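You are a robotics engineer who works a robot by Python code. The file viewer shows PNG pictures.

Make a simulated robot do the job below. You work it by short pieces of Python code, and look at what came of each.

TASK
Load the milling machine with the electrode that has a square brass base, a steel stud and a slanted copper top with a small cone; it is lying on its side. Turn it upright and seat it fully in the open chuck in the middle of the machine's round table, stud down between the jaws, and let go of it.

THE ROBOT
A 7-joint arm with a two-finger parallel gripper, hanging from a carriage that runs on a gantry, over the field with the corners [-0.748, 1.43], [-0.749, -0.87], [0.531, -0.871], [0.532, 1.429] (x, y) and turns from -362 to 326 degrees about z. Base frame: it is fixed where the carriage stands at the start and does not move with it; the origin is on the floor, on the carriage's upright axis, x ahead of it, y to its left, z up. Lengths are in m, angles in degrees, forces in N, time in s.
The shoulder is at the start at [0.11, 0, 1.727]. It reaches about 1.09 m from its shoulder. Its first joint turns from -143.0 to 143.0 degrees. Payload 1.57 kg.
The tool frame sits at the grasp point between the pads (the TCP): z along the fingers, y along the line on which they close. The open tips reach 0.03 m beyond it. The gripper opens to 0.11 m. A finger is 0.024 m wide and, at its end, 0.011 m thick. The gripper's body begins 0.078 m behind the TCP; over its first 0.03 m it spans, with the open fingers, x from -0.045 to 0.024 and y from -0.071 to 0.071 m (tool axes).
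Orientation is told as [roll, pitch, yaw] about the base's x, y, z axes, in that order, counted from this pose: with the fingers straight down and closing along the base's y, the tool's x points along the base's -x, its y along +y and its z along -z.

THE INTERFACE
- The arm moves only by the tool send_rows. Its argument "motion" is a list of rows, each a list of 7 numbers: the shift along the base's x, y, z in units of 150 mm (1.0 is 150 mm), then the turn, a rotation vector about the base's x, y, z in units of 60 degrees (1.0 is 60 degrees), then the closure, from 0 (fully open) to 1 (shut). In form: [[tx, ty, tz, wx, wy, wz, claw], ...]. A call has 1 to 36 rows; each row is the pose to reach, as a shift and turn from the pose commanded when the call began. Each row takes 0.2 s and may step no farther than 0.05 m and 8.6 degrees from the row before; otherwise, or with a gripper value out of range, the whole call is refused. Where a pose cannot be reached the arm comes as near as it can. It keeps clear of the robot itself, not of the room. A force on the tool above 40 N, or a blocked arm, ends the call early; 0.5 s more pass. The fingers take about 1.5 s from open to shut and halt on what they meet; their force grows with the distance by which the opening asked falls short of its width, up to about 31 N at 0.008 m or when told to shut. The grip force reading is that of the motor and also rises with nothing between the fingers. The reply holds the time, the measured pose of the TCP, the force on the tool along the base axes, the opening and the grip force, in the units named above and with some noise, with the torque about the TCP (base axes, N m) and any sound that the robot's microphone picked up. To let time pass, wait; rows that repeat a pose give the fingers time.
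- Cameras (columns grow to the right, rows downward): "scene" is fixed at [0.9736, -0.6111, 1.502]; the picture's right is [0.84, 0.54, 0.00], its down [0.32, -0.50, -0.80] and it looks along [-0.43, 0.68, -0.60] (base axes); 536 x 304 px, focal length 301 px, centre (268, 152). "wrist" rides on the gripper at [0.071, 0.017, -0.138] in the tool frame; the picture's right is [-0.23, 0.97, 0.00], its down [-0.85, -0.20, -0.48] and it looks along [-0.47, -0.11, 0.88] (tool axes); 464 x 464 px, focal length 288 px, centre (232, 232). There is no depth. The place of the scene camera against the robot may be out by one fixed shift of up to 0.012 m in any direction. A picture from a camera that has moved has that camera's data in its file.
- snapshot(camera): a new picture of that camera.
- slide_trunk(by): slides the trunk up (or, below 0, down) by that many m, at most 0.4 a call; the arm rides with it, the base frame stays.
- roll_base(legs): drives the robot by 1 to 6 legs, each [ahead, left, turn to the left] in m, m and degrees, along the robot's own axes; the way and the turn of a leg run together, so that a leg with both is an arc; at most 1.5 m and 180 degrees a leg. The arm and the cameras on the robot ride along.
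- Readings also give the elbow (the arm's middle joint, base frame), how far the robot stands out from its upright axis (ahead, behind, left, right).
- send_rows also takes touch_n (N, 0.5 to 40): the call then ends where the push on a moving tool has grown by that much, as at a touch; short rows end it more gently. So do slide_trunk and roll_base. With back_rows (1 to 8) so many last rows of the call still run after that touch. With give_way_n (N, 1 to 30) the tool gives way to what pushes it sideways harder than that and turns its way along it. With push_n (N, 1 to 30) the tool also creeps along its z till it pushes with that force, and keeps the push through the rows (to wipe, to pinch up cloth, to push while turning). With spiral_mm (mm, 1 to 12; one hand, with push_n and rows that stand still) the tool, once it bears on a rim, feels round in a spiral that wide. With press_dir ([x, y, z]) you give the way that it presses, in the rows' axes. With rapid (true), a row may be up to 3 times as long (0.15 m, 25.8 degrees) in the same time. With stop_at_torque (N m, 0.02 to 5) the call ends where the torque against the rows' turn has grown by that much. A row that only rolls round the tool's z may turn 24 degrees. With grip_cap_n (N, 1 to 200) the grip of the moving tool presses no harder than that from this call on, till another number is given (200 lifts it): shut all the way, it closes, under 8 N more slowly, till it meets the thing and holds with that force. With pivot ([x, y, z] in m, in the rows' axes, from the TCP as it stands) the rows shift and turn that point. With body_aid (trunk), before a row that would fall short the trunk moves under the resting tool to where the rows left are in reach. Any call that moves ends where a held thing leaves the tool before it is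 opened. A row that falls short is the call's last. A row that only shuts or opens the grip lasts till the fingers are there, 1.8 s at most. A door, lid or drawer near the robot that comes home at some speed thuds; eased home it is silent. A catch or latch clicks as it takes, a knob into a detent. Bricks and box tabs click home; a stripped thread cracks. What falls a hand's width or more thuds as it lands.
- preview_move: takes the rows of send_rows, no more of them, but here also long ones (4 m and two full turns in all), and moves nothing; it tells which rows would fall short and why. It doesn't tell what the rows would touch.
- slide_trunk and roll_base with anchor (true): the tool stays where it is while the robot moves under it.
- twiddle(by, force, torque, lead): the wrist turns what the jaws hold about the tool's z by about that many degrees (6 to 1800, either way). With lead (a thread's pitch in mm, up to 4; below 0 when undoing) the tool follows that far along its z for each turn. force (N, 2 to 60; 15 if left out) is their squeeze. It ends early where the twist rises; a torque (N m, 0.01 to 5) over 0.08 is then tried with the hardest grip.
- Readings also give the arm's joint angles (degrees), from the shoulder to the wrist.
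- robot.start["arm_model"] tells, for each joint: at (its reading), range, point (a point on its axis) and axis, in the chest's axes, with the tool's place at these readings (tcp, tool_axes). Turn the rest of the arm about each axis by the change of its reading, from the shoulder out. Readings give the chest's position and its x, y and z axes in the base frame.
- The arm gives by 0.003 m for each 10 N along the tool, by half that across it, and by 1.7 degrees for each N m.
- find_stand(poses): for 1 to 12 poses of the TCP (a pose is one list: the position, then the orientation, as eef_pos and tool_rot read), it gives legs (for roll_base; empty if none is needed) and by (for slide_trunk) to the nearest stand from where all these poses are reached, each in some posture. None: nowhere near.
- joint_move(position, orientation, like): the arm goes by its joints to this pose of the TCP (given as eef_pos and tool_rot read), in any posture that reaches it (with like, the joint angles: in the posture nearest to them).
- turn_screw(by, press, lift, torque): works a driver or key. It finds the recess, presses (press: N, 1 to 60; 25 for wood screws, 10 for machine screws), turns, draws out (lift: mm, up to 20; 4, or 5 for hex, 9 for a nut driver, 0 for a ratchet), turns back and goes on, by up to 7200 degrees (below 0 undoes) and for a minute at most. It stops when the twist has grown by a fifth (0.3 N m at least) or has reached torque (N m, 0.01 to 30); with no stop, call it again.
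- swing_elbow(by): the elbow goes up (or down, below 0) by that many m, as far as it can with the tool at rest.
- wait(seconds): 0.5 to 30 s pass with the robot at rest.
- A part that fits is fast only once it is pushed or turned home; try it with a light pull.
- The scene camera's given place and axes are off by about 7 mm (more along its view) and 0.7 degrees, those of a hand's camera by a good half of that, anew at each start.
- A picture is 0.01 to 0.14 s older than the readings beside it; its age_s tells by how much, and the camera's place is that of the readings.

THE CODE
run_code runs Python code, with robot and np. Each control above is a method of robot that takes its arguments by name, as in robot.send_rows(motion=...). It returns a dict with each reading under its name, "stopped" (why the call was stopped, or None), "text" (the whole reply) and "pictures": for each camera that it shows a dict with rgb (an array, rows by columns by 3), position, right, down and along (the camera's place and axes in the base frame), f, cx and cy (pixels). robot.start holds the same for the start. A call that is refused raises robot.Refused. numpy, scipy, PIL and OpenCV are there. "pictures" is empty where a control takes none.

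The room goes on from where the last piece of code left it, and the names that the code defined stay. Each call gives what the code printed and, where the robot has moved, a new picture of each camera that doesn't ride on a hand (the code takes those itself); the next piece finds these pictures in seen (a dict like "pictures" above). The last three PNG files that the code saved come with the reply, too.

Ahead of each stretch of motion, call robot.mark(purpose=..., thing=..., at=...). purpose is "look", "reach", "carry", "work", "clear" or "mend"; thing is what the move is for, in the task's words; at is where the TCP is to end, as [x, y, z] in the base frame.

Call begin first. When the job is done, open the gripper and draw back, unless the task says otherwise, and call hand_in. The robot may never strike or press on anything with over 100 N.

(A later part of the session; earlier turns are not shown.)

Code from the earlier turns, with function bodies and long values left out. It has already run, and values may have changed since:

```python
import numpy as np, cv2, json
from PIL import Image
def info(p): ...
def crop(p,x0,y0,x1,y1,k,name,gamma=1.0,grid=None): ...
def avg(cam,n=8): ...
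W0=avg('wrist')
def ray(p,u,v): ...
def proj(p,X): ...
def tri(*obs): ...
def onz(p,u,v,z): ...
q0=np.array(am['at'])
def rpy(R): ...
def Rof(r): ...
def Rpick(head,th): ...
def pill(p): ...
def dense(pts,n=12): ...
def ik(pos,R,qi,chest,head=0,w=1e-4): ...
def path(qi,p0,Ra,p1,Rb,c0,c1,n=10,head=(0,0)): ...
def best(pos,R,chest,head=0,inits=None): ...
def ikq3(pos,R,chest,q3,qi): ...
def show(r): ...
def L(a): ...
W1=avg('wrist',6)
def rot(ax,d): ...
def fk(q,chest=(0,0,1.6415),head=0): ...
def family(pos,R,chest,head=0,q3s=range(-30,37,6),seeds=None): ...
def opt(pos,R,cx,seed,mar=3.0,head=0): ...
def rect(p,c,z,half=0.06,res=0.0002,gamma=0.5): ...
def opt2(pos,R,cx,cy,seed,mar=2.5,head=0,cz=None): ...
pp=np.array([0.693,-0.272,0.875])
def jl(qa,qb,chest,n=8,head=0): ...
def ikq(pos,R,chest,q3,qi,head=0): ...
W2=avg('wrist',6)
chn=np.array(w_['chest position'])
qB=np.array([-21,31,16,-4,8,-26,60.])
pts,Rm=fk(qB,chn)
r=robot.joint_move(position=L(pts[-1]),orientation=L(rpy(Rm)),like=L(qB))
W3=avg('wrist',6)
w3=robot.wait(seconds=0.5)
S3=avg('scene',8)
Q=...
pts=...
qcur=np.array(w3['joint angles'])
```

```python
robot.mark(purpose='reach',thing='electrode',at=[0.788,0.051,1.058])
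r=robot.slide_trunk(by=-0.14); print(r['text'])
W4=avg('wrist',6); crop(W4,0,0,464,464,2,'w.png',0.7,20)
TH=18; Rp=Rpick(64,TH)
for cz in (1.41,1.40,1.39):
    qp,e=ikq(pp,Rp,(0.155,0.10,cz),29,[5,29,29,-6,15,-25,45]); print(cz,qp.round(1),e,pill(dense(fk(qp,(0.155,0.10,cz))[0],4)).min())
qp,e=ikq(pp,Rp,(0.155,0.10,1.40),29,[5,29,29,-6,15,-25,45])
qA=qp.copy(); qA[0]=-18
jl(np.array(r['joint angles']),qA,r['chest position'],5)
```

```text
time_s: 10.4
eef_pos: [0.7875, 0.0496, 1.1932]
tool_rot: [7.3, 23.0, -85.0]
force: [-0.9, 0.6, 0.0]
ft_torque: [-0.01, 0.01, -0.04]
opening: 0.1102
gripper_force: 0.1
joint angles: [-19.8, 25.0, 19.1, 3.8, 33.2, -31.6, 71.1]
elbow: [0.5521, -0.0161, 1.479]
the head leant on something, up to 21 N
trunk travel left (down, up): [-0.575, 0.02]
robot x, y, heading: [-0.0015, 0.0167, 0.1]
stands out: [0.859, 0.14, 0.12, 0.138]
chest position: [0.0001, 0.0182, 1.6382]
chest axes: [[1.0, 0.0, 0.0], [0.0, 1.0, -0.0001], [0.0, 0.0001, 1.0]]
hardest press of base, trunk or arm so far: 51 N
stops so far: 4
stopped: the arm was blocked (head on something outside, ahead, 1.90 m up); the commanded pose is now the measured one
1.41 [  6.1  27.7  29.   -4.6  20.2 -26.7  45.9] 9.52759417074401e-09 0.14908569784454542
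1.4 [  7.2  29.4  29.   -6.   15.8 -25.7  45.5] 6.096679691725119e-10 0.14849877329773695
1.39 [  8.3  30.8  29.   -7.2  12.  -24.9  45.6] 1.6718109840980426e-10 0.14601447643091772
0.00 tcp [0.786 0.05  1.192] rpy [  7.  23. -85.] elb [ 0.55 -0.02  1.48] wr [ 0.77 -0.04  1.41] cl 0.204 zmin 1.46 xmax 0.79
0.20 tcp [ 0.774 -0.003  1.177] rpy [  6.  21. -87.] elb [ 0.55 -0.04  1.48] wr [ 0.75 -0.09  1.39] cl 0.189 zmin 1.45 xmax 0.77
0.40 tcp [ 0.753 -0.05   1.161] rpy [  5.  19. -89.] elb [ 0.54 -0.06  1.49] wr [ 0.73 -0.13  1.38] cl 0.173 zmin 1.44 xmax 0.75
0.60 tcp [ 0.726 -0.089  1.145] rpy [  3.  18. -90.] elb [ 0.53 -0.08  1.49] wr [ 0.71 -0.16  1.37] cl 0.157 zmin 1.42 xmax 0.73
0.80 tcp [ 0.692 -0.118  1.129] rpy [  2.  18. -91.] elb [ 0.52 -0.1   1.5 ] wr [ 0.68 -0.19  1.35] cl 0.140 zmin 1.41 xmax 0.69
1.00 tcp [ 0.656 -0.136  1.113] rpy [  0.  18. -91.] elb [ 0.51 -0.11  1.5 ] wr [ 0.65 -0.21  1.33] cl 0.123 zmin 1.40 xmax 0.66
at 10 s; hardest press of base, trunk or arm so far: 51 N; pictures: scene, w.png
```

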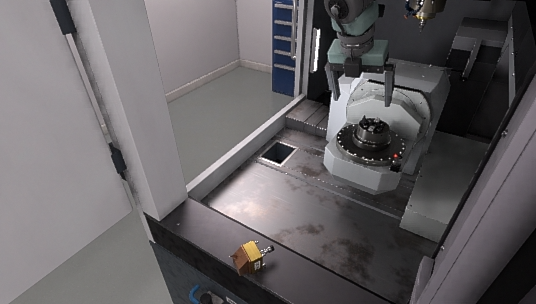

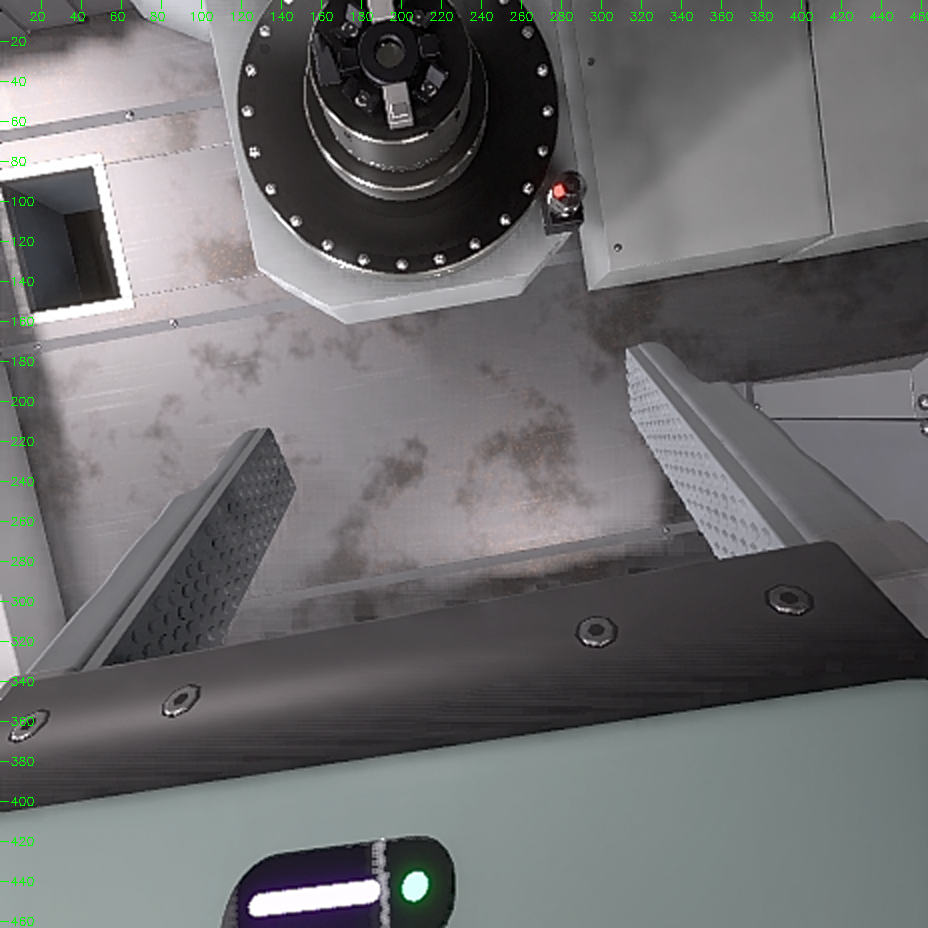

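```python
def fs(poses):
    rr=robot.find_stand(poses=[L(p) for p in poses]); return rr['legs'],rr['by']
print(fs([[0.7875,0.0496,1.1932,7.3,23,-85]]))
for x in (0.11,0.25,0.4):
    for dz in (0,-0.05,-0.1,-0.15,-0.2,-0.3,-0.4):
        z=1.638+dz-0.99
        print(x,dz,fs([[x,0.02,z,0,0,0]]))
```

```text
([], -0.2)
0.11 0 ([], -0.2)
0.11 -0.05 ([], -0.2)
0.11 -0.1 ([], -0.3)
0.11 -0.15 ([], -0.3)
0.11 -0.2 ([], -0.4)
0.11 -0.3 ([], -0.5)
0.11 -0.4 ([], -0.5)
0.25 0 ([], -0.2)
0.25 -0.05 ([], -0.3)
0.25 -0.1 ([], -0.3)
0.25 -0.15 ([], -0.4)
0.25 -0.2 ([], -0.4)
0.25 -0.3 ([], -0.5)
0.25 -0.4 ([], -0.5)
0.4 0 ([], -0.3)
0.4 -0.05 ([], -0.3)
0.4 -0.1 ([], -0.4)
0.4 -0.15 ([], -0.4)
0.4 -0.2 ([], -0.5)
0.4 -0.3 ([[0.075, 0.0, 0.0]], -0.5)
0.4 -0.4 ([[0.15, 0.0, 0.0]], -0.5)
at 10 s; hardest press of base, trunk or arm so far: 51 N; pictures: scene
```

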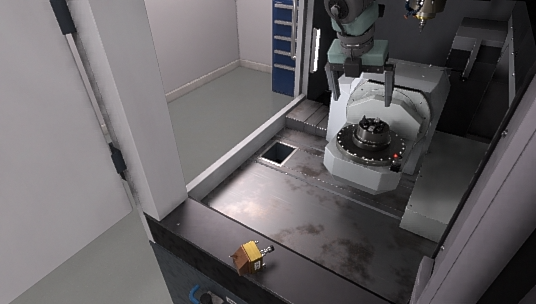

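```python
def posefor(qq,c):
    pts,Rm=fk(np.array(qq,float),c); return list(pts[-1])+list(rpy(Rm))
for cz in (1.638,1.538):
  for cx in (0.0,-0.15,-0.3):
    c=(cx,0.018,cz)
    hi=posefor([0,35,0,28,0,-5,0],c); lo=posefor([0,8,0,-8,0,5,0],c)
    print(cz,cx,np.round(hi,2),fs([hi]),'lo',np.round(lo,2),fs([lo]),'both',fs([hi,lo]))
```

```text
1.638 0.0 [  0.23   0.02   2.21 180.    22.   180.  ] ([[-0.075, 0.0, 0.0]], 0.0) lo [ 0.25  0.02  0.66  0.   -7.    0.  ] ([], -0.2) both (None, None)
1.638 -0.15 [  0.08   0.02   2.21 180.    22.   180.  ] ([[-0.075, -0.15, 0.0]], 0.0) lo [ 0.1   0.02  0.66  0.   -7.    0.  ] ([], -0.2) both (None, None)
1.638 -0.3 [ -0.07   0.02   2.21 180.    22.   180.  ] ([[-0.075, 0.15, 0.0]], 0.0) lo [-0.05  0.02  0.66  0.   -7.    0.  ] ([], -0.2) both (None, None)
1.538 0.0 [  0.23   0.02   2.11 180.    22.   180.  ] ([[-0.075, 0.0, 0.0]], 0.0) lo [ 0.25  0.02  0.56  0.   -7.    0.  ] ([], -0.3) both (None, None)
1.538 -0.15 [  0.08   0.02   2.11 180.    22.   180.  ] ([[-0.075, -0.15, 0.0]], 0.0) lo [ 0.1   0.02  0.56  0.   -7.    0.  ] ([], -0.3) both (None, None)
1.538 -0.3 [ -0.07   0.02   2.11 180.    22.   180.  ] ([[-0.075, 0.15, 0.0]], -0.1) lo [-0.05  0.02  0.56  0.   -7.    0.  ] ([], -0.3) both (None, None)
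at 10 s; hardest press of base, trunk or arm so far: 51 N; pictures: scene
```

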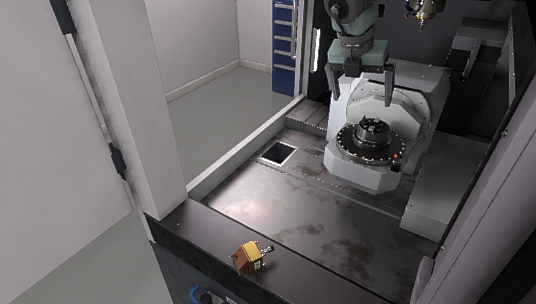

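```python
for cy in (0.12,0.14,0.16):
    qq,c,e,cl,pts=opt2(pp,Rp,0.15,cy,[5,28,29,-4,15,-25,45,1.36],mar=6); print(c.round(3),qq.round(1),'e%.4f cl %.3f'%(e,cl),pts[9].round(2))
for cz in (1.33,1.32,1.31,1.30):
    qp,e=ikq(pp,Rp,(0.15,0.135,cz),29.5,[8,31,29,-5,10,-28,47]); print(cz,qp.round(1),e,pill(dense(fk(qp,(0.15,0.135,cz))[0],4)).min())
qp,e=ikq(pp,Rp,(0.15,0.135,1.32),29.5,[8,31,29,-5,10,-28,47])
qA=qp.copy(); qA[0]=-16
jl(np.array(r['joint angles']),qA,(-0.09,0.135,1.652),5)
jl(qA,qp,(0.15,0.135,1.41),5)
```

```text
[0.15  0.12  1.349] [  6.1  29.4  30.1  -3.2  15.1 -29.5  47.6] e0.0001 cl 0.150 [ 0.57 -0.17  1.23]
[0.15  0.14  1.285] [  7.5  31.   30.1  -1.4  10.9 -32.6  49. ] e0.0001 cl 0.153 [ 0.56 -0.16  1.2 ]
[0.15  0.16  1.276] [ 14.3  31.1  26.4  -1.1  11.2 -33.1  49.9] e0.0001 cl 0.150 [ 0.56 -0.16  1.2 ]
1.33 [  7.5  26.1  29.4   1.6  24.1 -33.8  51.6] 2.817337752217895e-05 0.14410082282739792
1.32 [  7.8  29.4  29.5  -1.5  15.1 -31.6  48.7] 2.5458362572142814e-10 0.15056228345356215
1.31 [  8.4  31.2  29.5  -3.   10.5 -30.6  48.2] 8.336286218301726e-11 0.15057779517769196
1.3 [  9.   32.6  29.5  -4.    6.9 -30.   48.2] 3.9835669144386826e-10 0.14922043352640024
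0.00 tcp [0.696 0.167 1.206] rpy [  7.  23. -85.] elb [0.46 0.1  1.49] wr [0.68 0.07 1.42] cl 0.288 zmin 1.47 xmax 0.70
0.20 tcp [0.685 0.109 1.207] rpy [  6.  21. -87.] elb [0.46 0.08 1.5 ] wr [0.66 0.03 1.42] cl 0.259 zmin 1.48 xmax 0.69
0.40 tcp [0.667 0.056 1.208] rpy [  5.  19. -88.] elb [0.45 0.05 1.52] wr [ 0.65 -0.02  1.43] cl 0.228 zmin 1.48 xmax 0.67
0.60 tcp [0.643 0.009 1.209] rpy [  3.  18. -90.] elb [0.44 0.03 1.53] wr [ 0.63 -0.06  1.43] cl 0.196 zmin 1.49 xmax 0.64
0.80 tcp [ 0.614 -0.03   1.208] rpy [  2.  18. -91.] elb [0.43 0.01 1.54] wr [ 0.61 -0.1   1.43] cl 0.163 zmin 1.49 xmax 0.61
1.00 tcp [ 0.58  -0.063  1.207] rpy [  0.  18. -92.] elb [ 0.42 -0.02  1.54] wr [ 0.58 -0.13  1.43] cl 0.130 zmin 1.49 xmax 0.58
0.00 tcp [ 0.82  -0.063  0.965] rpy [  0.  18. -92.] elb [ 0.66 -0.02  1.3 ] wr [ 0.82 -0.13  1.19] cl 0.294 zmin 1.25 xmax 0.82
0.20 tcp [ 0.802 -0.108  0.965] rpy [  0.  18. -97.] elb [ 0.65 -0.05  1.3 ] wr [ 0.79 -0.18  1.19] cl 0.267 zmin 1.25 xmax 0.80
0.40 tcp [ 0.78  -0.153  0.965] rpy [   0.   18. -102.] elb [ 0.63 -0.08  1.3 ] wr [ 0.77 -0.22  1.19] cl 0.238 zmin 1.25 xmax 0.78
0.60 tcp [ 0.754 -0.195  0.965] rpy [   0.   18. -106.] elb [ 0.61 -0.11  1.3 ] wr [ 0.73 -0.26  1.19] cl 0.209 zmin 1.25 xmax 0.75
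0.80 tcp [ 0.725 -0.235  0.965] rpy [   0.   18. -111.] elb [ 0.59 -0.14  1.3 ] wr [ 0.7  -0.3   1.19] cl 0.180 zmin 1.25 xmax 0.73
1.00 tcp [ 0.693 -0.272  0.965] rpy [   0.   18. -116.] elb [ 0.56 -0.16  1.3 ] wr [ 0.66 -0.34  1.19] cl 0.151 zmin 1.25 xmax 0.69
at 10 s; hardest press of base, trunk or arm so far: 51 N; pictures: none, as the robot has not moved
```

```python
robot.mark(purpose='mend',thing='electrode (take the head off the overhang so the trunk can be lowered)',at=[0.698,0.157,1.207])
r=robot.slide_trunk(by=0.014); print(r['text'])
if r['stopped'] is None:
    r=robot.roll_base(legs=[[-0.09,0.107,0.0]]); print(r['text'])
    W5=avg('wrist',6); crop(W5,0,0,464,464,2,'w.png',0.7,20)
```

```text
time_s: 11.3
eef_pos: [0.7871, 0.0511, 1.2072]
tool_rot: [7.5, 22.9, -84.8]
force: [-0.9, -0.8, 0.4]
ft_torque: [-0.01, -0.04, -0.03]
opening: 0.1102
gripper_force: 0.0
joint angles: [-20.3, 25.1, 19.5, 3.9, 33.3, -31.7, 71.2]
elbow: [0.547, -0.0174, 1.4875]
the head leant on something, up to 8 N
trunk travel left (down, up): [-0.589, 0.006]
robot x, y, heading: [-0.0015, 0.0168, 0.1]
stands out: [0.858, 0.14, 0.122, 0.137]
chest position: [-0.0012, 0.0197, 1.6488]
chest axes: [[1.0, 0.0, 0.0], [0.0, 1.0, 0.0], [0.0, 0.0, 1.0]]
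hardest press of base, trunk or arm so far: 51 N
stops so far: 4
time_s: 12.9
eef_pos: [0.7001, 0.1541, 1.2074]
tool_rot: [7.3, 22.9, -85.1]
force: [0.5, 0.1, -0.8]
ft_torque: [0.03, 0.03, 0.05]
opening: 0.1102
gripper_force: 0.0
joint angles: [-20.1, 25.1, 19.4, 3.8, 33.2, -31.7, 71.1]
elbow: [0.4604, 0.0904, 1.4915]
trunk travel left (down, up): [-0.587, 0.008]
robot x, y, heading: [-0.0877, 0.1265, -0.2]
stands out: [0.859, 0.14, 0.121, 0.138]
chest position: [-0.0882, 0.1252, 1.649]
chest axes: [[1.0, -0.0047, 0.0], [0.0047, 1.0, 0.0], [0.0, 0.0001, 1.0]]
hardest press of base, trunk or arm so far: 51 N
stops so far: 4
at 13 s; hardest press of base, trunk or arm so far: 51 N; pictures: scene, w.png
```

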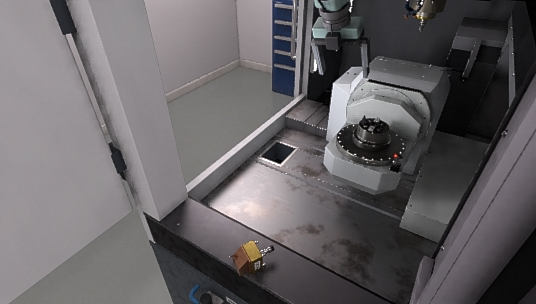

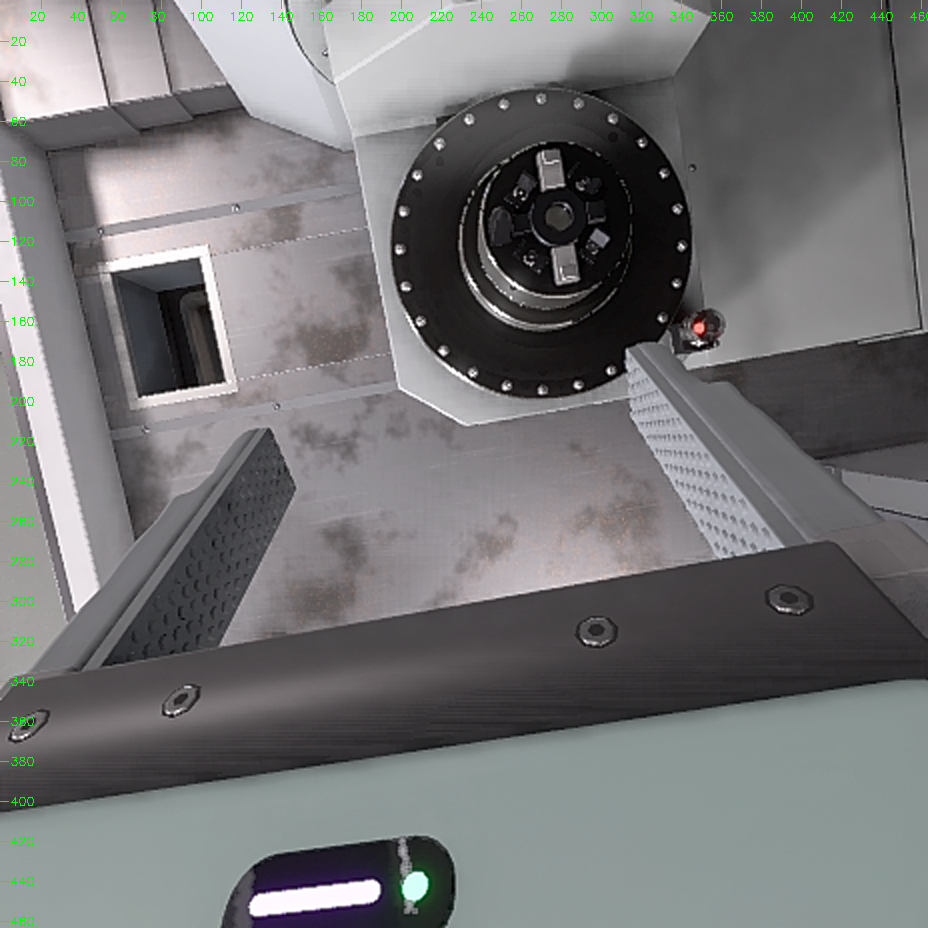

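```python
def st(r):
    ax=np.array(r['chest axes']); return np.array(r['joint angles']),np.array(r['chest position']),np.degrees(np.arctan2(ax[0][1],ax[0][0]))
qc,cc,hd=st(r); print(hd,fk(qc,cc,hd)[0][-1],r['eef_pos'])
for dz in (0,-0.1,-0.2,-0.3):
    print(dz,fs([list(np.array(r['eef_pos'])+[0,0,dz])+list(r['tool_rot'])]))
qp,e=ikq(pp,Rp,(0.15,0.125,1.325),29.5,[8,31,29,-5,10,-28,47]); print(qp,e)
qA=qp.copy(); qA[0]=-23
jl(qc,qA,cc,4,hd)
pts,Rm=fk(qA,cc,hd)
robot.mark(purpose='reach',thing='electrode',at=L(pts[-1]))
r=robot.joint_move(position=L(pts[-1]),orientation=L(rpy(Rm)),like=L(qA)); print(r['text'])
W6=avg('wrist',6); crop(W6,0,0,464,464,2,'w.png',0.7,20);
```

```text
-0.2692881808645287 [0.6979 0.1522 1.2066] [0.7001, 0.1541, 1.2074]
0 ([[0.075, 0.0, 0.0]], 0.0)
-0.1 ([], -0.2)
-0.2 ([], -0.3)
-0.3 ([[0.075, 0.0, 0.0]], -0.3)
[  8.7965  32.4163  29.5     -5.2263   7.3198 -28.2736  47.6287] 8.201828531227129e-10
0.00 tcp [0.698 0.152 1.207] rpy [  7.  23. -85.] elb [0.46 0.09 1.49] wr [0.68 0.06 1.42] cl 0.276 zmin 1.47 xmax 0.70
0.25 tcp [0.688 0.097 1.208] rpy [  6.  20. -87.] elb [0.46 0.07 1.51] wr [0.67 0.02 1.43] cl 0.256 zmin 1.48 xmax 0.69
0.50 tcp [0.665 0.054 1.208] rpy [  4.  18. -87.] elb [0.46 0.06 1.53] wr [ 0.65 -0.02  1.43] cl 0.234 zmin 1.49 xmax 0.67
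0.75 tcp [0.634 0.026 1.204] rpy [  2.  17. -87.] elb [0.45 0.04 1.55] wr [ 0.63 -0.04  1.43] cl 0.213 zmin 1.49 xmax 0.63
1.00 tcp [0.598 0.013 1.199] rpy [ -0.  18. -84.] elb [0.44 0.03 1.56] wr [ 0.61 -0.06  1.42] cl 0.194 zmin 1.48 xmax 0.61
time_s: 14.7
eef_pos: [0.5975, 0.0124, 1.199]
tool_rot: [-0.1, 17.9, -84.5]
force: [-0.8, 1.0, 0.3]
ft_torque: [-0.01, -0.01, 0.04]
opening: 0.1102
gripper_force: 0.1
joint angles: [-23.6, 33.5, 30.3, -5.6, 4.1, -28.3, 47.8]
elbow: [0.4399, 0.0281, 1.5606]
trunk travel left (down, up): [-0.587, 0.008]
robot x, y, heading: [-0.088, 0.127, -0.2]
stands out: [0.761, 0.14, 0.137, 0.251]
chest position: [-0.087, 0.1267, 1.6353]
chest axes: [[1.0, -0.0047, 0.0], [0.0047, 1.0, 0.0], [0.0, 0.0, 1.0]]
hardest press of base, trunk or arm so far: 51 N
stops so far: 4
at 15 s; hardest press of base, trunk or arm so far: 51 N; pictures: scene, w.png
```

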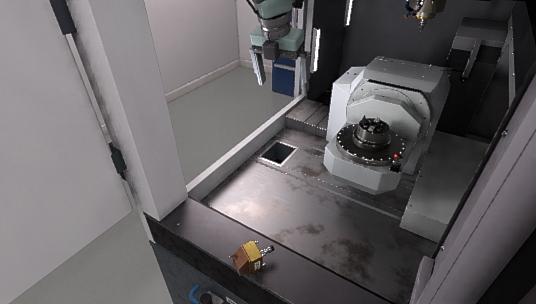

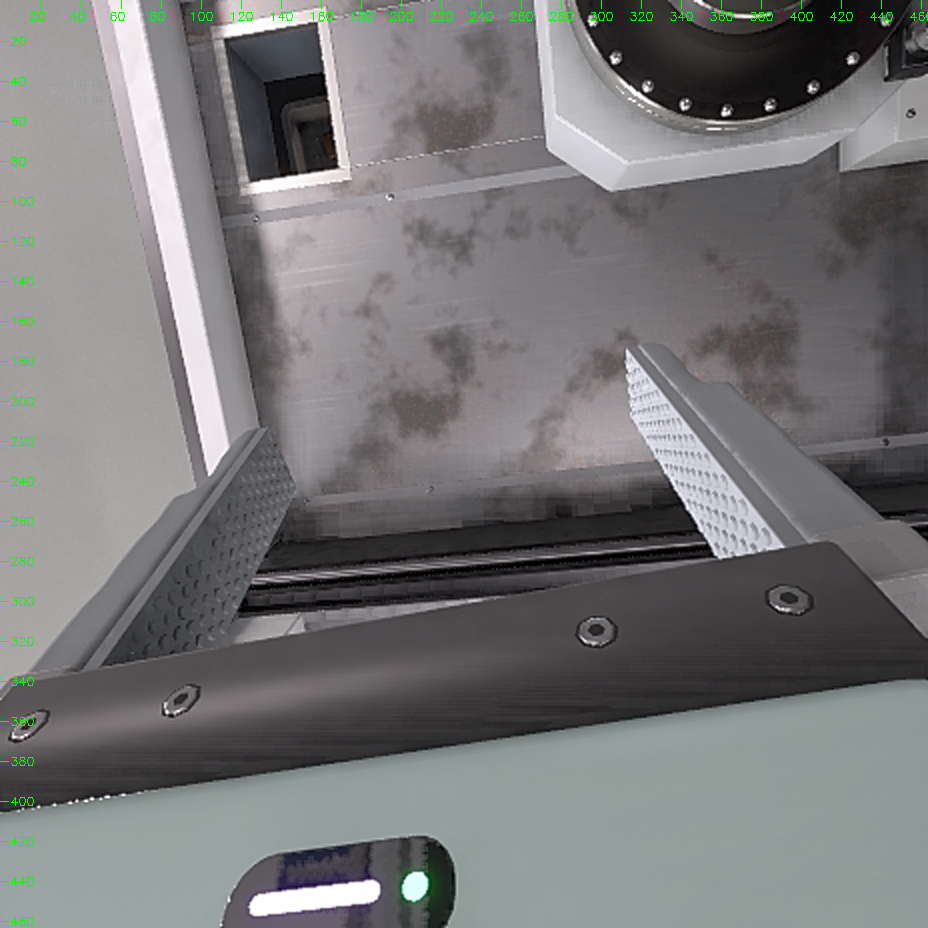

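```python
robot.mark(purpose='reach',thing='electrode',at=[0.835,0.012,0.966])
r=robot.slide_trunk(by=-0.233); print(r['text'])
W7=avg('wrist',4)
ok=r['stopped'] is None and 'leant' not in r['text']
if ok:
    print('probe',fs([[0.94,0.2,1.2,0,0,0]]))
    r=robot.roll_base(legs=[[0.236,0.0,0.0]]); print(r['text'])
    W8=avg('wrist',6); crop(W8,0,0,464,464,2,'w.png',0.7,20)
```

```text
time_s: 17.9
eef_pos: [0.5965, 0.0122, 0.9671]
tool_rot: [-0.2, 17.9, -84.6]
force: [-0.4, 0.0, 0.5]
ft_torque: [0.02, 0.02, 0.0]
opening: 0.1102
gripper_force: 0.1
joint angles: [-23.3, 33.6, 30.1, -5.6, 3.8, -28.3, 48.0]
elbow: [0.4449, 0.0271, 1.3325]
trunk travel left (down, up): [-0.34, 0.255]
robot x, y, heading: [-0.0881, 0.127, -0.2]
stands out: [0.761, 0.14, 0.136, 0.251]
chest position: [-0.0874, 0.1269, 1.4014]
chest axes: [[1.0, -0.0047, -0.0001], [0.0047, 1.0, 0.0], [0.0001, 0.0, 1.0]]
hardest press of base, trunk or arm so far: 51 N
stops so far: 4
probe (None, None)
time_s: 21.4
eef_pos: [0.6527, 0.0123, 0.9655]
tool_rot: [-0.2, 18.0, -84.6]
force: [-0.4, 0.7, -0.1]
ft_torque: [-0.02, 0.01, -0.01]
opening: 0.1102
gripper_force: 0.1
joint angles: [-23.2, 33.6, 30.0, -5.6, 4.0, -28.3, 48.0]
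elbow: [0.496, 0.0274, 1.3309]
trunk travel left (down, up): [-0.34, 0.255]
robot x, y, heading: [-0.0368, 0.131, -0.2]
stands out: [0.762, 0.14, 0.136, 0.251]
chest position: [-0.0338, 0.1261, 1.4013]
chest axes: [[1.0, -0.0047, 0.0], [0.0047, 1.0, 0.0], [0.0, 0.0, 1.0]]
hardest press of base, trunk or arm so far: 51 N
stops so far: 5
stopped in leg 1: the robot was blocked (the scanner: something stands in the base's way); the commanded pose is now the measured one
at 21 s; hardest press of base, trunk or arm so far: 51 N; pictures: scene, w.png
```

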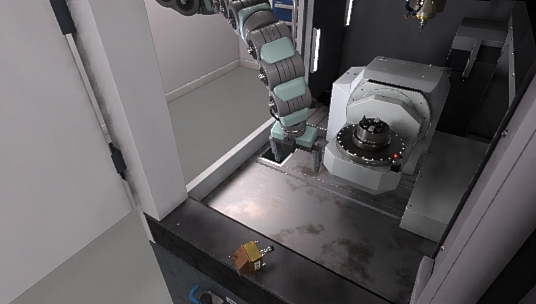

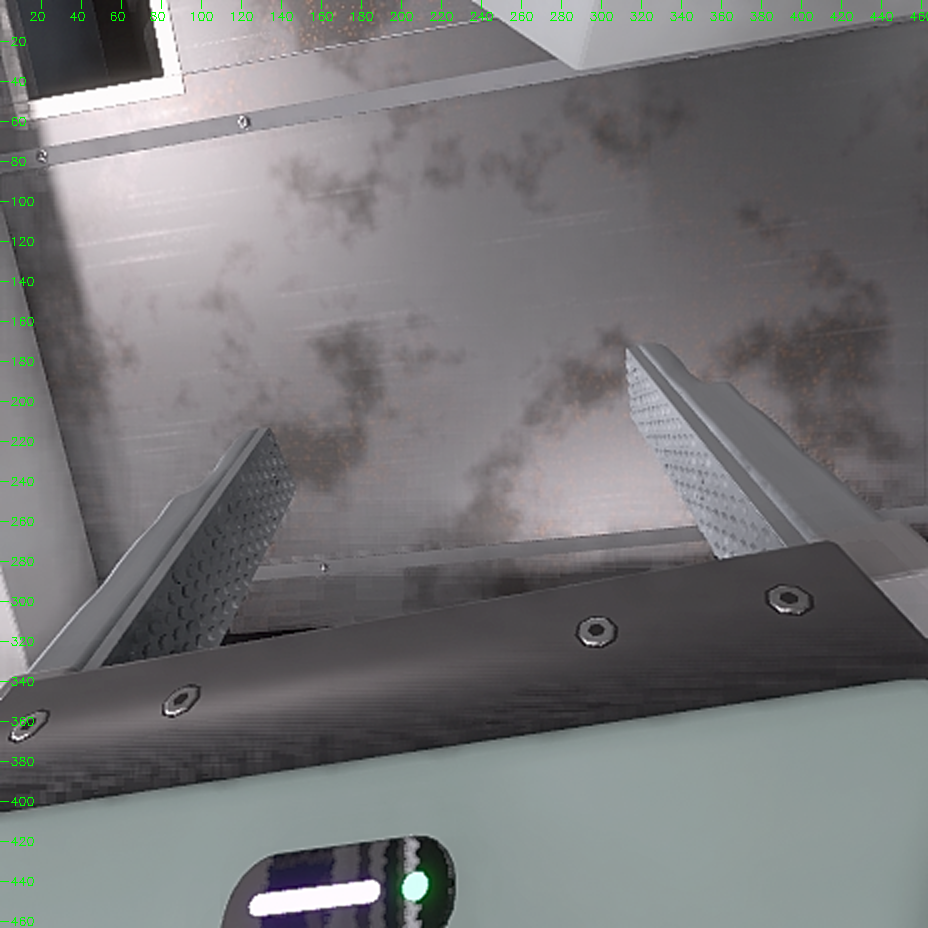

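```python
qc,cc,hd=st(r)
def endof(legs,x0=None):
    x,y,h=cc[0],cc[1],hd
    for a,b,t in legs or []:
        c,s=np.cos(np.radians(h)),np.sin(np.radians(h)); x+=c*a-s*b; y+=s*a+c*b; h+=t
    return np.round([x,y,h],3)
import time
for y in (-0.6,-0.3,-0.1,0.1,0.3,0.5,0.8,1.2):
    out=[]
    for x in (0.9,0.975,1.05,1.125,1.2):
        legs,by=fs([[x,y,1.2,0,-80,0]]); out.append(None if legs is None else (list(endof(legs)),by))
    print(y,out)
```

```text
-0.6 [([np.float64(0.04), np.float64(-0.174), np.float64(29.731)], -0.2), ([np.float64(0.488), np.float64(-0.476), np.float64(-0.269)], 0.2), ([np.float64(0.488), np.float64(-0.476), np.float64(-0.269)], 0.2), ([np.float64(0.488), np.float64(-0.476), np.float64(-0.269)], 0.1), ([np.float64(0.488), np.float64(-0.476), np.float64(-0.269)], 0.0)]
-0.3 [([np.float64(0.041), np.float64(0.126), np.float64(-0.269)], -0.1), ([np.float64(0.116), np.float64(0.125), np.float64(-0.269)], -0.1), ([np.float64(0.115), np.float64(-0.025), np.float64(-0.269)], -0.1), ([np.float64(0.115), np.float64(-0.025), np.float64(-0.269)], -0.2), ([np.float64(0.488), np.float64(-0.476), np.float64(-0.269)], 0.0)]
-0.1 [([np.float64(-0.034), np.float64(0.126), np.float64(-0.269)], 0.0), ([np.float64(0.041), np.float64(0.126), np.float64(-0.269)], -0.1), ([np.float64(0.116), np.float64(0.125), np.float64(-0.269)], -0.1), ([np.float64(0.116), np.float64(0.05), np.float64(-0.269)], -0.2), ([np.float64(0.488), np.float64(-0.476), np.float64(-0.269)], 0.0)]
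0.1 [([np.float64(-0.034), np.float64(0.126), np.float64(-0.269)], 0.0), ([np.float64(-0.034), np.float64(0.126), np.float64(-0.269)], -0.1), ([np.float64(0.041), np.float64(0.126), np.float64(-0.269)], -0.1), ([np.float64(0.116), np.float64(0.125), np.float64(-0.269)], -0.1), ([np.float64(0.528), np.float64(-0.477), np.float64(-0.269)], -0.1)]
0.3 [([np.float64(-0.034), np.float64(0.126), np.float64(-0.269)], 0.0), ([np.float64(0.041), np.float64(0.126), np.float64(-0.269)], -0.1), ([np.float64(0.042), np.float64(0.201), np.float64(-0.269)], -0.1), ([np.float64(0.117), np.float64(0.2), np.float64(-0.269)], -0.1), None]
0.5 [([np.float64(-0.033), np.float64(0.201), np.float64(-0.269)], -0.1), ([np.float64(0.042), np.float64(0.201), np.float64(-0.269)], -0.1), ([np.float64(0.117), np.float64(0.2), np.float64(-0.269)], -0.1), ([np.float64(0.117), np.float64(0.35), np.float64(-0.269)], -0.2), None]
0.8 [([np.float64(0.117), np.float64(0.35), np.float64(-0.269)], -0.1), ([np.float64(0.117), np.float64(0.35), np.float64(-0.269)], -0.2), ([np.float64(0.118), np.float64(0.5), np.float64(-0.269)], -0.1), ([np.float64(0.118), np.float64(0.575), np.float64(-0.269)], -0.2), None]
1.2 [([np.float64(-0.105), np.float64(1.026), np.float64(-0.269)], -0.2), ([np.float64(0.12), np.float64(0.875), np.float64(89.731)], -0.1), ([np.float64(0.12), np.float64(1.025), np.float64(89.731)], -0.2), None, None]
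at 21 s; hardest press of base, trunk or arm so far: 51 N; pictures: scene
```

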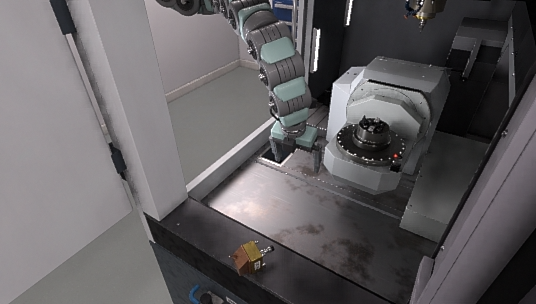

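```python
from collections import defaultdict
seen_=defaultdict(list); t0=time.time()
for el,pitch in ((20,-110),(40,-140),(60,-170),(0,-90),(-25,-60)):
    for rad in np.arange(0.70,1.16,0.05):
        p=np.array([0.08,0.126,1.32])+rad*np.array([np.cos(np.radians(el)),0,np.sin(np.radians(el))])
        legs,by=fs([list(p)+[0,pitch,0]])
        if legs is not None:
            e_=endof(legs); print(el,round(rad,2),e_,by)
print(time.time()-t0)
```

```text
20 0.7 [-0.034  0.126 -0.269] 0.0
20 0.75 [-0.034  0.126 -0.269] 0.0
20 0.8 [-0.034  0.126 -0.269] 0.0
20 0.85 [-0.034  0.126 -0.269] 0.0
20 0.9 [-0.034  0.126 -0.269] 0.0
20 0.95 [-0.034  0.126 -0.269] 0.0
20 1.0 [ 0.116  0.125 -0.269] -0.1
20 1.05 [ 0.488 -0.476 -0.269] 0.0
20 1.1 [ 0.528 -0.477 -0.269] 0.0
20 1.15 [ 0.528 -0.477 -0.269] 0.1
40 0.7 [-0.034  0.126 -0.269] 0.0
40 0.75 [-0.034  0.126 -0.269] 0.0
40 0.8 [-0.034  0.126 -0.269] 0.0
40 0.85 [-0.034  0.126 -0.269] 0.0
40 0.9 [-0.034  0.126 -0.269] 0.0
40 0.95 [-0.034  0.126 -0.269] 0.1
40 1.0 [-0.034  0.126 -0.269] 0.1
40 1.05 [-0.034  0.126 -0.269] 0.2
40 1.1 [  0.117   0.2   -90.269] 0.2
60 0.7 [-0.034  0.126 -0.269] 0.0
60 0.75 [-0.034  0.126 -0.269] 0.0
60 0.8 [-0.034  0.126 -0.269] 0.0
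60 0.85 [-0.034  0.126 -0.269] 0.1
60 0.9 [-0.034  0.126 -0.269] 0.1
60 0.95 [-0.034  0.126 -0.269] 0.2
60 1.0 [-0.034  0.126 -0.269] 0.2
60 1.05 [ 0.041  0.051 59.731] 0.2
0 0.7 [-0.034  0.126 -0.269] 0.0
0 0.75 [-0.034  0.126 -0.269] 0.0
0 0.8 [-0.034  0.126 -0.269] 0.0
0 0.85 [-0.034  0.126 -0.269] 0.0
0 0.9 [-0.034  0.126 -0.269] 0.0
0 0.95 [ 0.041  0.126 -0.269] -0.1
0 1.0 [ 0.116  0.125 -0.269] -0.1
0 1.05 [ 0.116  0.125 -0.269] -0.1
0 1.1 [ 0.116  0.125 -0.269] -0.1
0 1.15 [ 0.528 -0.477 -0.269] -0.1
-25 0.7 [-0.034  0.126 -0.269] 0.0
-25 0.75 [-0.034  0.126 -0.269] 0.0
-25 0.8 [-0.034  0.126 -0.269] 0.0
-25 0.85 [-0.034  0.126 -0.269] -0.1
-25 0.9 [-0.034  0.126 -0.269] -0.2
-25 0.95 [ 0.041  0.126 -0.269] -0.1
-25 1.0 [ 0.041  0.126 -0.269] -0.2
-25 1.05 [ 0.116  0.125 -0.269] -0.2
-25 1.1 [ 0.116  0.125 -0.269] -0.3
-25 1.15 [ 0.116  0.125 -0.269] -0.3
12.113773107528687
at 21 s; hardest press of base, trunk or arm so far: 51 N; pictures: scene
```

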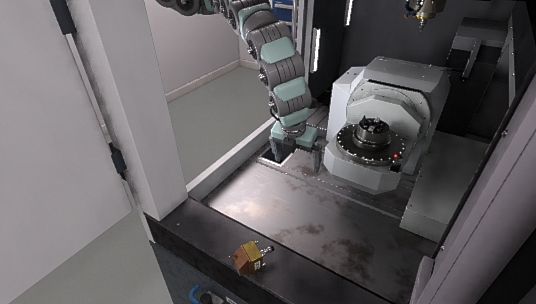

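```python
for th in (12,15,18):
  for cy in (0.126,0.15,0.17):
    for cz in (1.21,1.24):
        qq,c,e,cl,pts=opt2(pp,Rpick(64,th),0.15,cy,[8,33,29,-2,5,-33,50,1.3],mar=2.5,cz=cz); print(th,c.round(3),qq.round(1),'e%.4f cl %.3f'%(e,cl),pts[9].round(2))
```

```text
12 [0.15  0.126 1.21 ] [ -5.7  34.6  36.    0.1  -4.1 -34.2  50.4] e0.0009 cl 0.175 [ 0.58 -0.13  1.18]
12 [0.15  0.126 1.24 ] [ -4.3  34.8  35.7  -1.7  -4.5 -31.9  50.3] e0.0008 cl 0.172 [ 0.58 -0.13  1.2 ]
12 [0.15 0.15 1.21] [  1.2  33.2  32.5   0.9   0.7 -35.1  50.8] e0.0000 cl 0.175 [ 0.57 -0.13  1.17]
12 [0.15 0.15 1.24] [  4.5  33.3  30.8  -1.1   0.3 -32.9  51. ] e0.0034 cl 0.171 [ 0.58 -0.14  1.19]
12 [0.15 0.17 1.21] [  8.4  33.8  28.8  -0.3  -0.4 -34.1  51.2] e0.0001 cl 0.171 [ 0.57 -0.13  1.18]
12 [0.15 0.17 1.24] [  9.1  32.9  28.5  -0.9   2.  -32.9  51. ] e0.0001 cl 0.170 [ 0.57 -0.13  1.19]
15 [0.15  0.126 1.21 ] [ -3.   34.1  35.2   0.3  -0.1 -35.1  50. ] e0.0004 cl 0.166 [ 0.57 -0.14  1.18]
15 [0.15  0.126 1.24 ] [ -1.3  34.7  34.7  -1.9  -1.7 -32.4  49.5] e0.0005 cl 0.163 [ 0.57 -0.15  1.2 ]
15 [0.15 0.15 1.21] [  4.5  33.   31.3   0.7   3.4 -35.6  50.6] e0.0001 cl 0.164 [ 0.57 -0.14  1.17]
15 [0.15 0.15 1.24] [  6.9  33.4  30.1  -1.4   2.6 -33.2  50.2] e0.0016 cl 0.162 [ 0.57 -0.15  1.19]
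15 [0.15 0.17 1.21] [ 11.7  33.9  27.5  -0.7   2.  -34.4  50.9] e0.0007 cl 0.161 [ 0.57 -0.14  1.18]
15 [0.15 0.17 1.24] [ 12.9  33.   26.9  -1.3   4.3 -33.2  50.6] e0.0002 cl 0.159 [ 0.57 -0.15  1.19]
18 [0.15  0.126 1.21 ] [  0.4  34.5  34.1  -0.4   1.  -35.1  49.5] e0.0002 cl 0.157 [ 0.57 -0.15  1.18]
18 [0.15  0.126 1.24 ] [  1.1  33.4  33.8  -1.1   4.  -33.9  49. ] e0.0001 cl 0.156 [ 0.57 -0.16  1.19]
18 [0.15 0.15 1.21] [  8.   32.9  30.    0.6   6.3 -36.1  50.5] e0.0001 cl 0.155 [ 0.56 -0.15  1.17]
18 [0.15 0.15 1.24] [  8.7  32.   29.6  -0.1   8.6 -34.9  50. ] e0.0001 cl 0.154 [ 0.56 -0.15  1.18]
18 [0.15 0.17 1.21] [ 15.5  33.9  26.   -1.1   4.6 -34.7  50.8] e0.0010 cl 0.150 [ 0.56 -0.15  1.18]
18 [0.15 0.17 1.24] [ 16.8  32.9  25.2  -1.6   7.  -33.6  50.5] e0.0004 cl 0.149 [ 0.56 -0.16  1.19]
at 21 s; hardest press of base, trunk or arm so far: 51 N; pictures: none, as the robot has not moved
```

```python
X,e=tri((W6,215,244),(W8,161.5,283.3)); print('tray',X,e)
qp,e=ikq(pp,Rp,(0.15,0.15,1.21),30,[8,33,30,0.6,6,-36,50.5]); print(qp,e)
jl(qc,qp,(0.15,0.15,1.30),8)
assert X[2]<0.78
robot.mark(purpose='reach',thing='electrode',at=[0.835,0.036,0.865])
r=robot.slide_trunk(by=-0.102); print(r['text'])
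if r['stopped'] is None and 'leant' not in r['text']:
    r=robot.roll_base(legs=[[0.182,0.024,0.0]]); print(r['text'])
    W9=avg('wrist',4); crop(W9,0,0,464,464,2,'w.png',0.7,20)
```

```text
tray [ 0.5123 -0.102   0.7203] [0.0006, 0.0006]
[  7.9577  32.662   30.       0.8266   6.9651 -36.3778  50.6127] 4.3499731284236346e-09
0.00 tcp [0.838 0.039 0.867] rpy [  0.  18. -84.] elb [0.68 0.05 1.23] wr [ 0.85 -0.03  1.09] cl 0.342 zmin 1.15 xmax 0.85
0.12 tcp [ 0.832 -0.005  0.878] rpy [  0.  18. -88.] elb [0.67 0.02 1.23] wr [ 0.83 -0.08  1.1 ] cl 0.327 zmin 1.16 xmax 0.83
0.25 tcp [ 0.822 -0.048  0.89 ] rpy [  0.  18. -92.] elb [ 0.66 -0.    1.24] wr [ 0.82 -0.12  1.11] cl 0.304 zmin 1.17 xmax 0.82
0.38 tcp [ 0.808 -0.09   0.903] rpy [  0.  18. -96.] elb [ 0.65 -0.03  1.24] wr [ 0.8  -0.16  1.12] cl 0.280 zmin 1.18 xmax 0.81
0.50 tcp [ 0.791 -0.13   0.915] rpy [   0.   18. -100.] elb [ 0.64 -0.06  1.24] wr [ 0.78 -0.2   1.14] cl 0.256 zmin 1.20 xmax 0.79
0.62 tcp [ 0.771 -0.169  0.927] rpy [   0.   18. -104.] elb [ 0.62 -0.08  1.25] wr [ 0.75 -0.24  1.15] cl 0.231 zmin 1.21 xmax 0.77
0.75 tcp [ 0.748 -0.206  0.94 ] rpy [   0.   18. -108.] elb [ 0.6  -0.11  1.25] wr [ 0.73 -0.27  1.16] cl 0.206 zmin 1.22 xmax 0.75
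0.88 tcp [ 0.722 -0.24   0.952] rpy [   0.   18. -112.] elb [ 0.58 -0.13  1.26] wr [ 0.69 -0.31  1.17] cl 0.180 zmin 1.22 xmax 0.72
1.00 tcp [ 0.693 -0.272  0.965] rpy [   0.   18. -116.] elb [ 0.56 -0.15  1.26] wr [ 0.66 -0.34  1.19] cl 0.155 zmin 1.22 xmax 0.69
time_s: 23.3
eef_pos: [0.6521, 0.0112, 0.8658]
tool_rot: [-0.2, 17.9, -84.6]
force: [-0.4, 1.6, -0.7]
ft_torque: [-0.01, 0.02, 0.01]
opening: 0.1102
gripper_force: 0.0
joint angles: [-23.1, 33.7, 30.1, -5.8, 3.5, -28.2, 48.0]
elbow: [0.4936, 0.0293, 1.23]
trunk travel left (down, up): [-0.238, 0.357]
robot x, y, heading: [-0.0368, 0.131, -0.2]
stands out: [0.761, 0.14, 0.136, 0.251]
chest position: [-0.0335, 0.1278, 1.2995]
chest axes: [[1.0, -0.0047, 0.0], [0.0047, 1.0, 0.0], [0.0, 0.0, 1.0]]
hardest press of base, trunk or arm so far: 51 N
stops so far: 5
time_s: 25.0
eef_pos: [0.8356, 0.0359, 0.8652]
tool_rot: [-0.2, 17.9, -84.5]
force: [0.7, -1.3, 0.0]
ft_torque: [-0.03, 0.04, -0.02]
opening: 0.1102
gripper_force: 0.0
joint angles: [-23.1, 33.7, 30.0, -5.8, 3.6, -28.2, 48.1]
elbow: [0.6785, 0.0482, 1.231]
trunk travel left (down, up): [-0.238, 0.357]
robot x, y, heading: [0.1498, 0.1499, -0.2]
stands out: [0.762, 0.14, 0.136, 0.251]
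chest position: [0.1492, 0.1512, 1.2987]
chest axes: [[1.0, -0.0032, 0.0001], [0.0032, 1.0, 0.0], [-0.0001, 0.0, 1.0]]
hardest press of base, trunk or arm so far: 51 N
stops so far: 5
at 25 s; hardest press of base, trunk or arm so far: 51 N; pictures: scene, w.png
```

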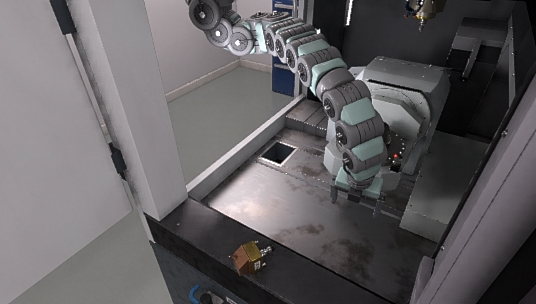

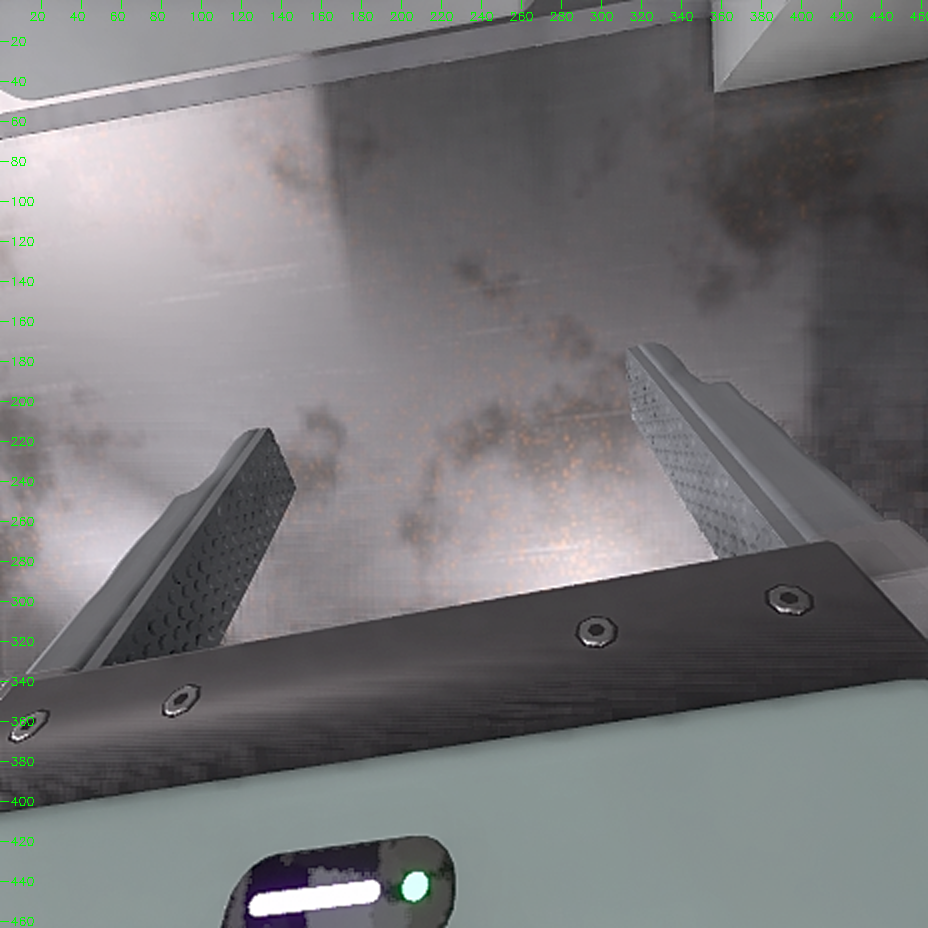

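```python
qc,cc,hd=st(r)
pre=pp+[0,0,0.09]
qpre,e=ikq(pre,Rp,cc,30,qp,hd); print(qpre,e,pill(dense(fk(qpre,cc,hd)[0],4)).min())
robot.mark(purpose='reach',thing='electrode',at=L(pre))
r=robot.joint_move(position=L(pre),orientation=L(rpy(Rp)),like=L(qpre)); print(r['text'])
WA=avg('wrist',8); crop(WA,0,0,464,464,2,'w.png',0.7,20)
SA=avg('scene',8); crop(SA,130,0,400,304,3,'a.png',0.7,20);
```

```text
[  8.075   31.8546  29.7884   1.742    9.308  -37.1722  51.3186] 9.041634825620574e-05 0.15350566097799323
time_s: 26.9
eef_pos: [0.6935, -0.2728, 0.9659]
tool_rot: [0.1, 18.2, -116.0]
force: [-0.2, 1.1, -0.2]
ft_torque: [0.0, 0.0, -0.01]
opening: 0.1102
gripper_force: 0.0
joint angles: [8.0, 33.3, 29.9, 0.8, 5.5, -36.7, 50.7]
elbow: [0.56, -0.1577, 1.2569]
trunk travel left (down, up): [-0.238, 0.357]
robot x, y, heading: [0.1503, 0.15, -0.2]
stands out: [0.614, 0.14, 0.1, 0.549]
chest position: [0.1496, 0.1495, 1.2886]
chest axes: [[1.0, -0.0032, -0.0001], [0.0032, 1.0, 0.0001], [0.0001, -0.0001, 1.0]]
hardest press of base, trunk or arm so far: 51 N
stops so far: 5
at 27 s; hardest press of base, trunk or arm so far: 51 N; pictures: scene, w.png, a.png
```

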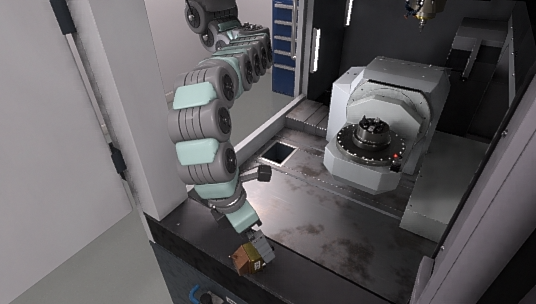

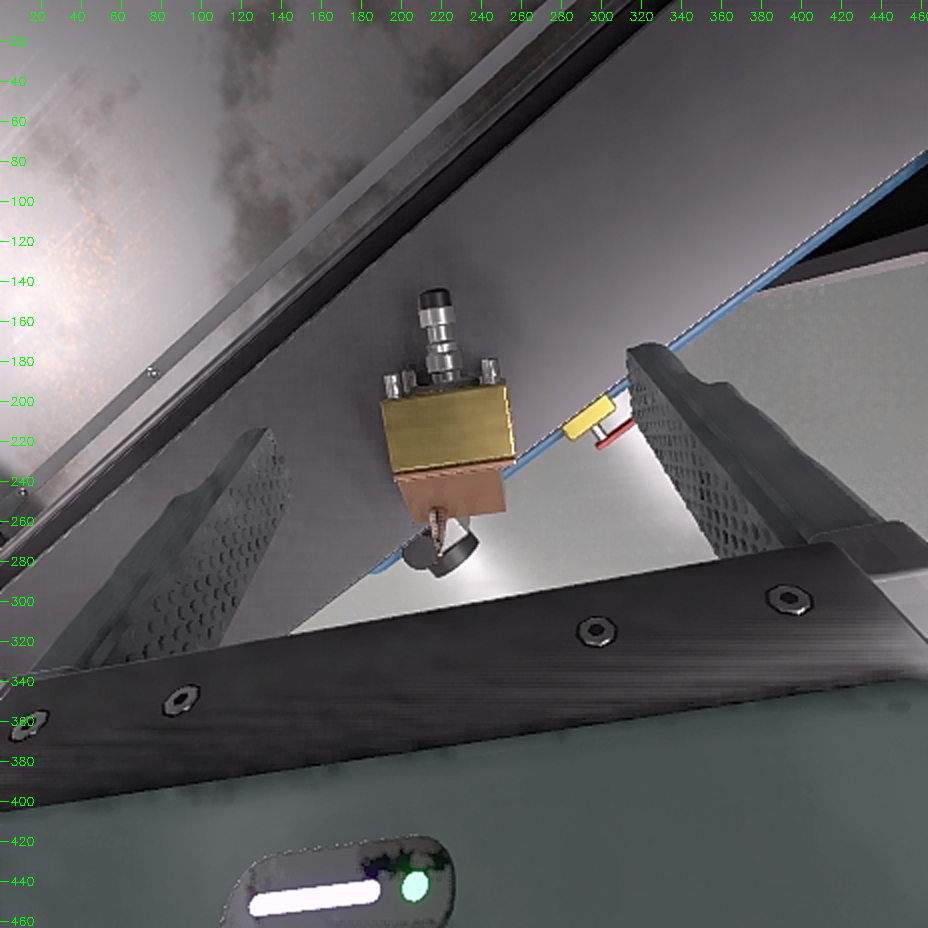

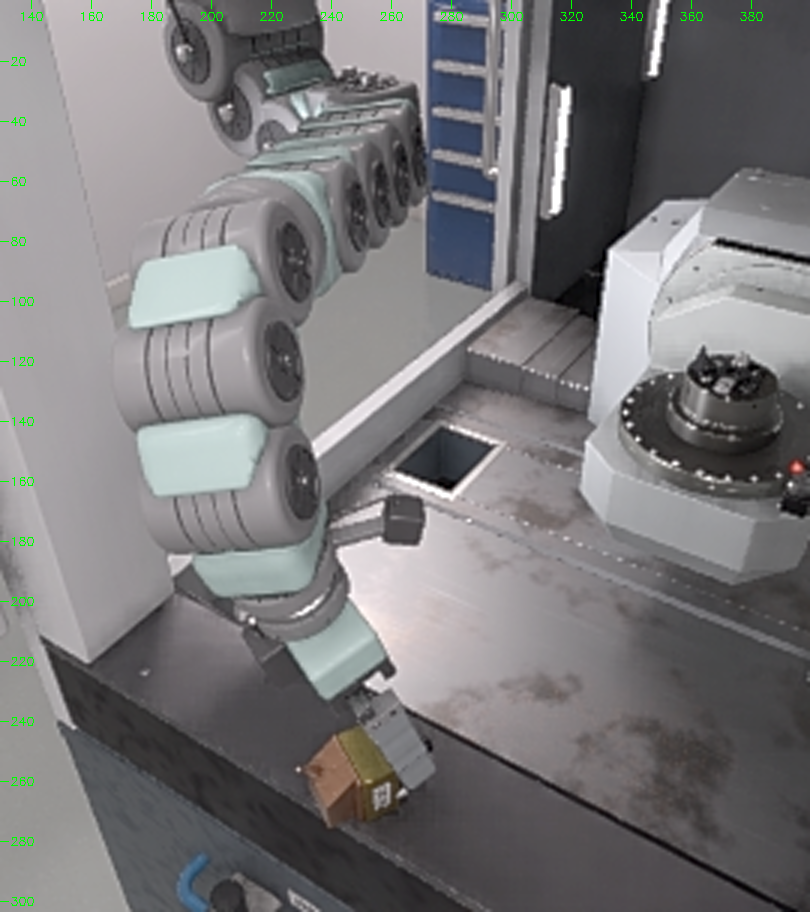

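```python
crop(WA,180,135,270,290,7,'c.png',0.7,10)
def circ(cx,cy,z,R,ph,n=24): 
    a=np.radians(ph+np.arange(n)*360/n); return np.stack([cx+R*np.cos(a),cy+R*np.sin(a),np.full(n,z)],1)
views=dict(W0=W0,W1=W1,W2=W2,W3=W3,W4=W4,W5=W5,W6=W6)
X0=circ(0.7908,0.2755,0.934,0.103,7.5)
def detect(p,X,rad):
    g=cv2.cvtColor(p['rgb'],cv2.COLOR_RGB2GRAY).astype(np.float32); k=4
    G=cv2.resize(g,None,fx=k,fy=k,interpolation=cv2.INTER_CUBIC); out=[]
    for i,(u,v) in enumerate(proj(p,X)):
        if not(7<u<457 and 7<v<457): continue
        c=np.array([u,v])*k; ok=True
        for it,rr_ in enumerate((5.0,4.0,3.4,3.4)):
            R_=int(rr_*k); x0,y0=int(c[0])-R_,int(c[1])-R_
            if x0<0 or y0<0: ok=False;break
            w=G[y0:y0+2*R_+1,x0:x0+2*R_+1]; yy,xx=np.mgrid[y0:y0+2*R_+1,x0:x0+2*R_+1]+0.5
            m=np.hypot(xx-c[0],yy-c[1])<R_; 
            if w.shape!=m.shape: ok=False;break
            bg=np.percentile(w[m],25); wt=np.clip((w-bg-12)/25,0,1)*m
            if wt.sum()<20: ok=False;break
            c=np.array([(wt*xx).sum(),(wt*yy).sum()])/wt.sum()
        if ok: out.append((i,c[0]/k,c[1]/k,wt.sum()/k/k))
    return out
tiles=[]
for n,p in views.items():
    im=cv2.resize(((p['rgb']/255.)**0.7*255).astype(np.uint8),None,fx=2,fy=2,interpolation=cv2.INTER_CUBIC)
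    for u,v in proj(p,X0): cv2.circle(im,(int(u*2),int(v*2)),2,(255,0,0),-1)
    c=proj(p,[0.7908,0.2755,0.934])[0]*2; im=cv2.copyMakeBorder(im,200,200,200,200,0)
    tiles.append(im[int(c[1])+20:int(c[1])+380,int(c[0])+20:int(c[0])+380])
tiles.append(tiles[0]*0)
Image.fromarray(np.vstack([np.hstack(tiles[:4]),np.hstack(tiles[4:])])).save('a.png')
```

```text
Traceback (most recent call last):
  File "code40", line 30, in <module>
    Image.fromarray(np.vstack([np.hstack(tiles[:4]),np.hstack(tiles[4:])])).save('a.png')
                                                    ~~~~~~~~~^^^^^^^^^^^
ValueError: all the input array dimensions except for the concatenation axis must match exactly, but along dimension 0, the array at index 0 has size 360 and the array at index 2 has size 0
at 27 s; hardest press of base, trunk or arm so far: 51 N; pictures: c.png
```

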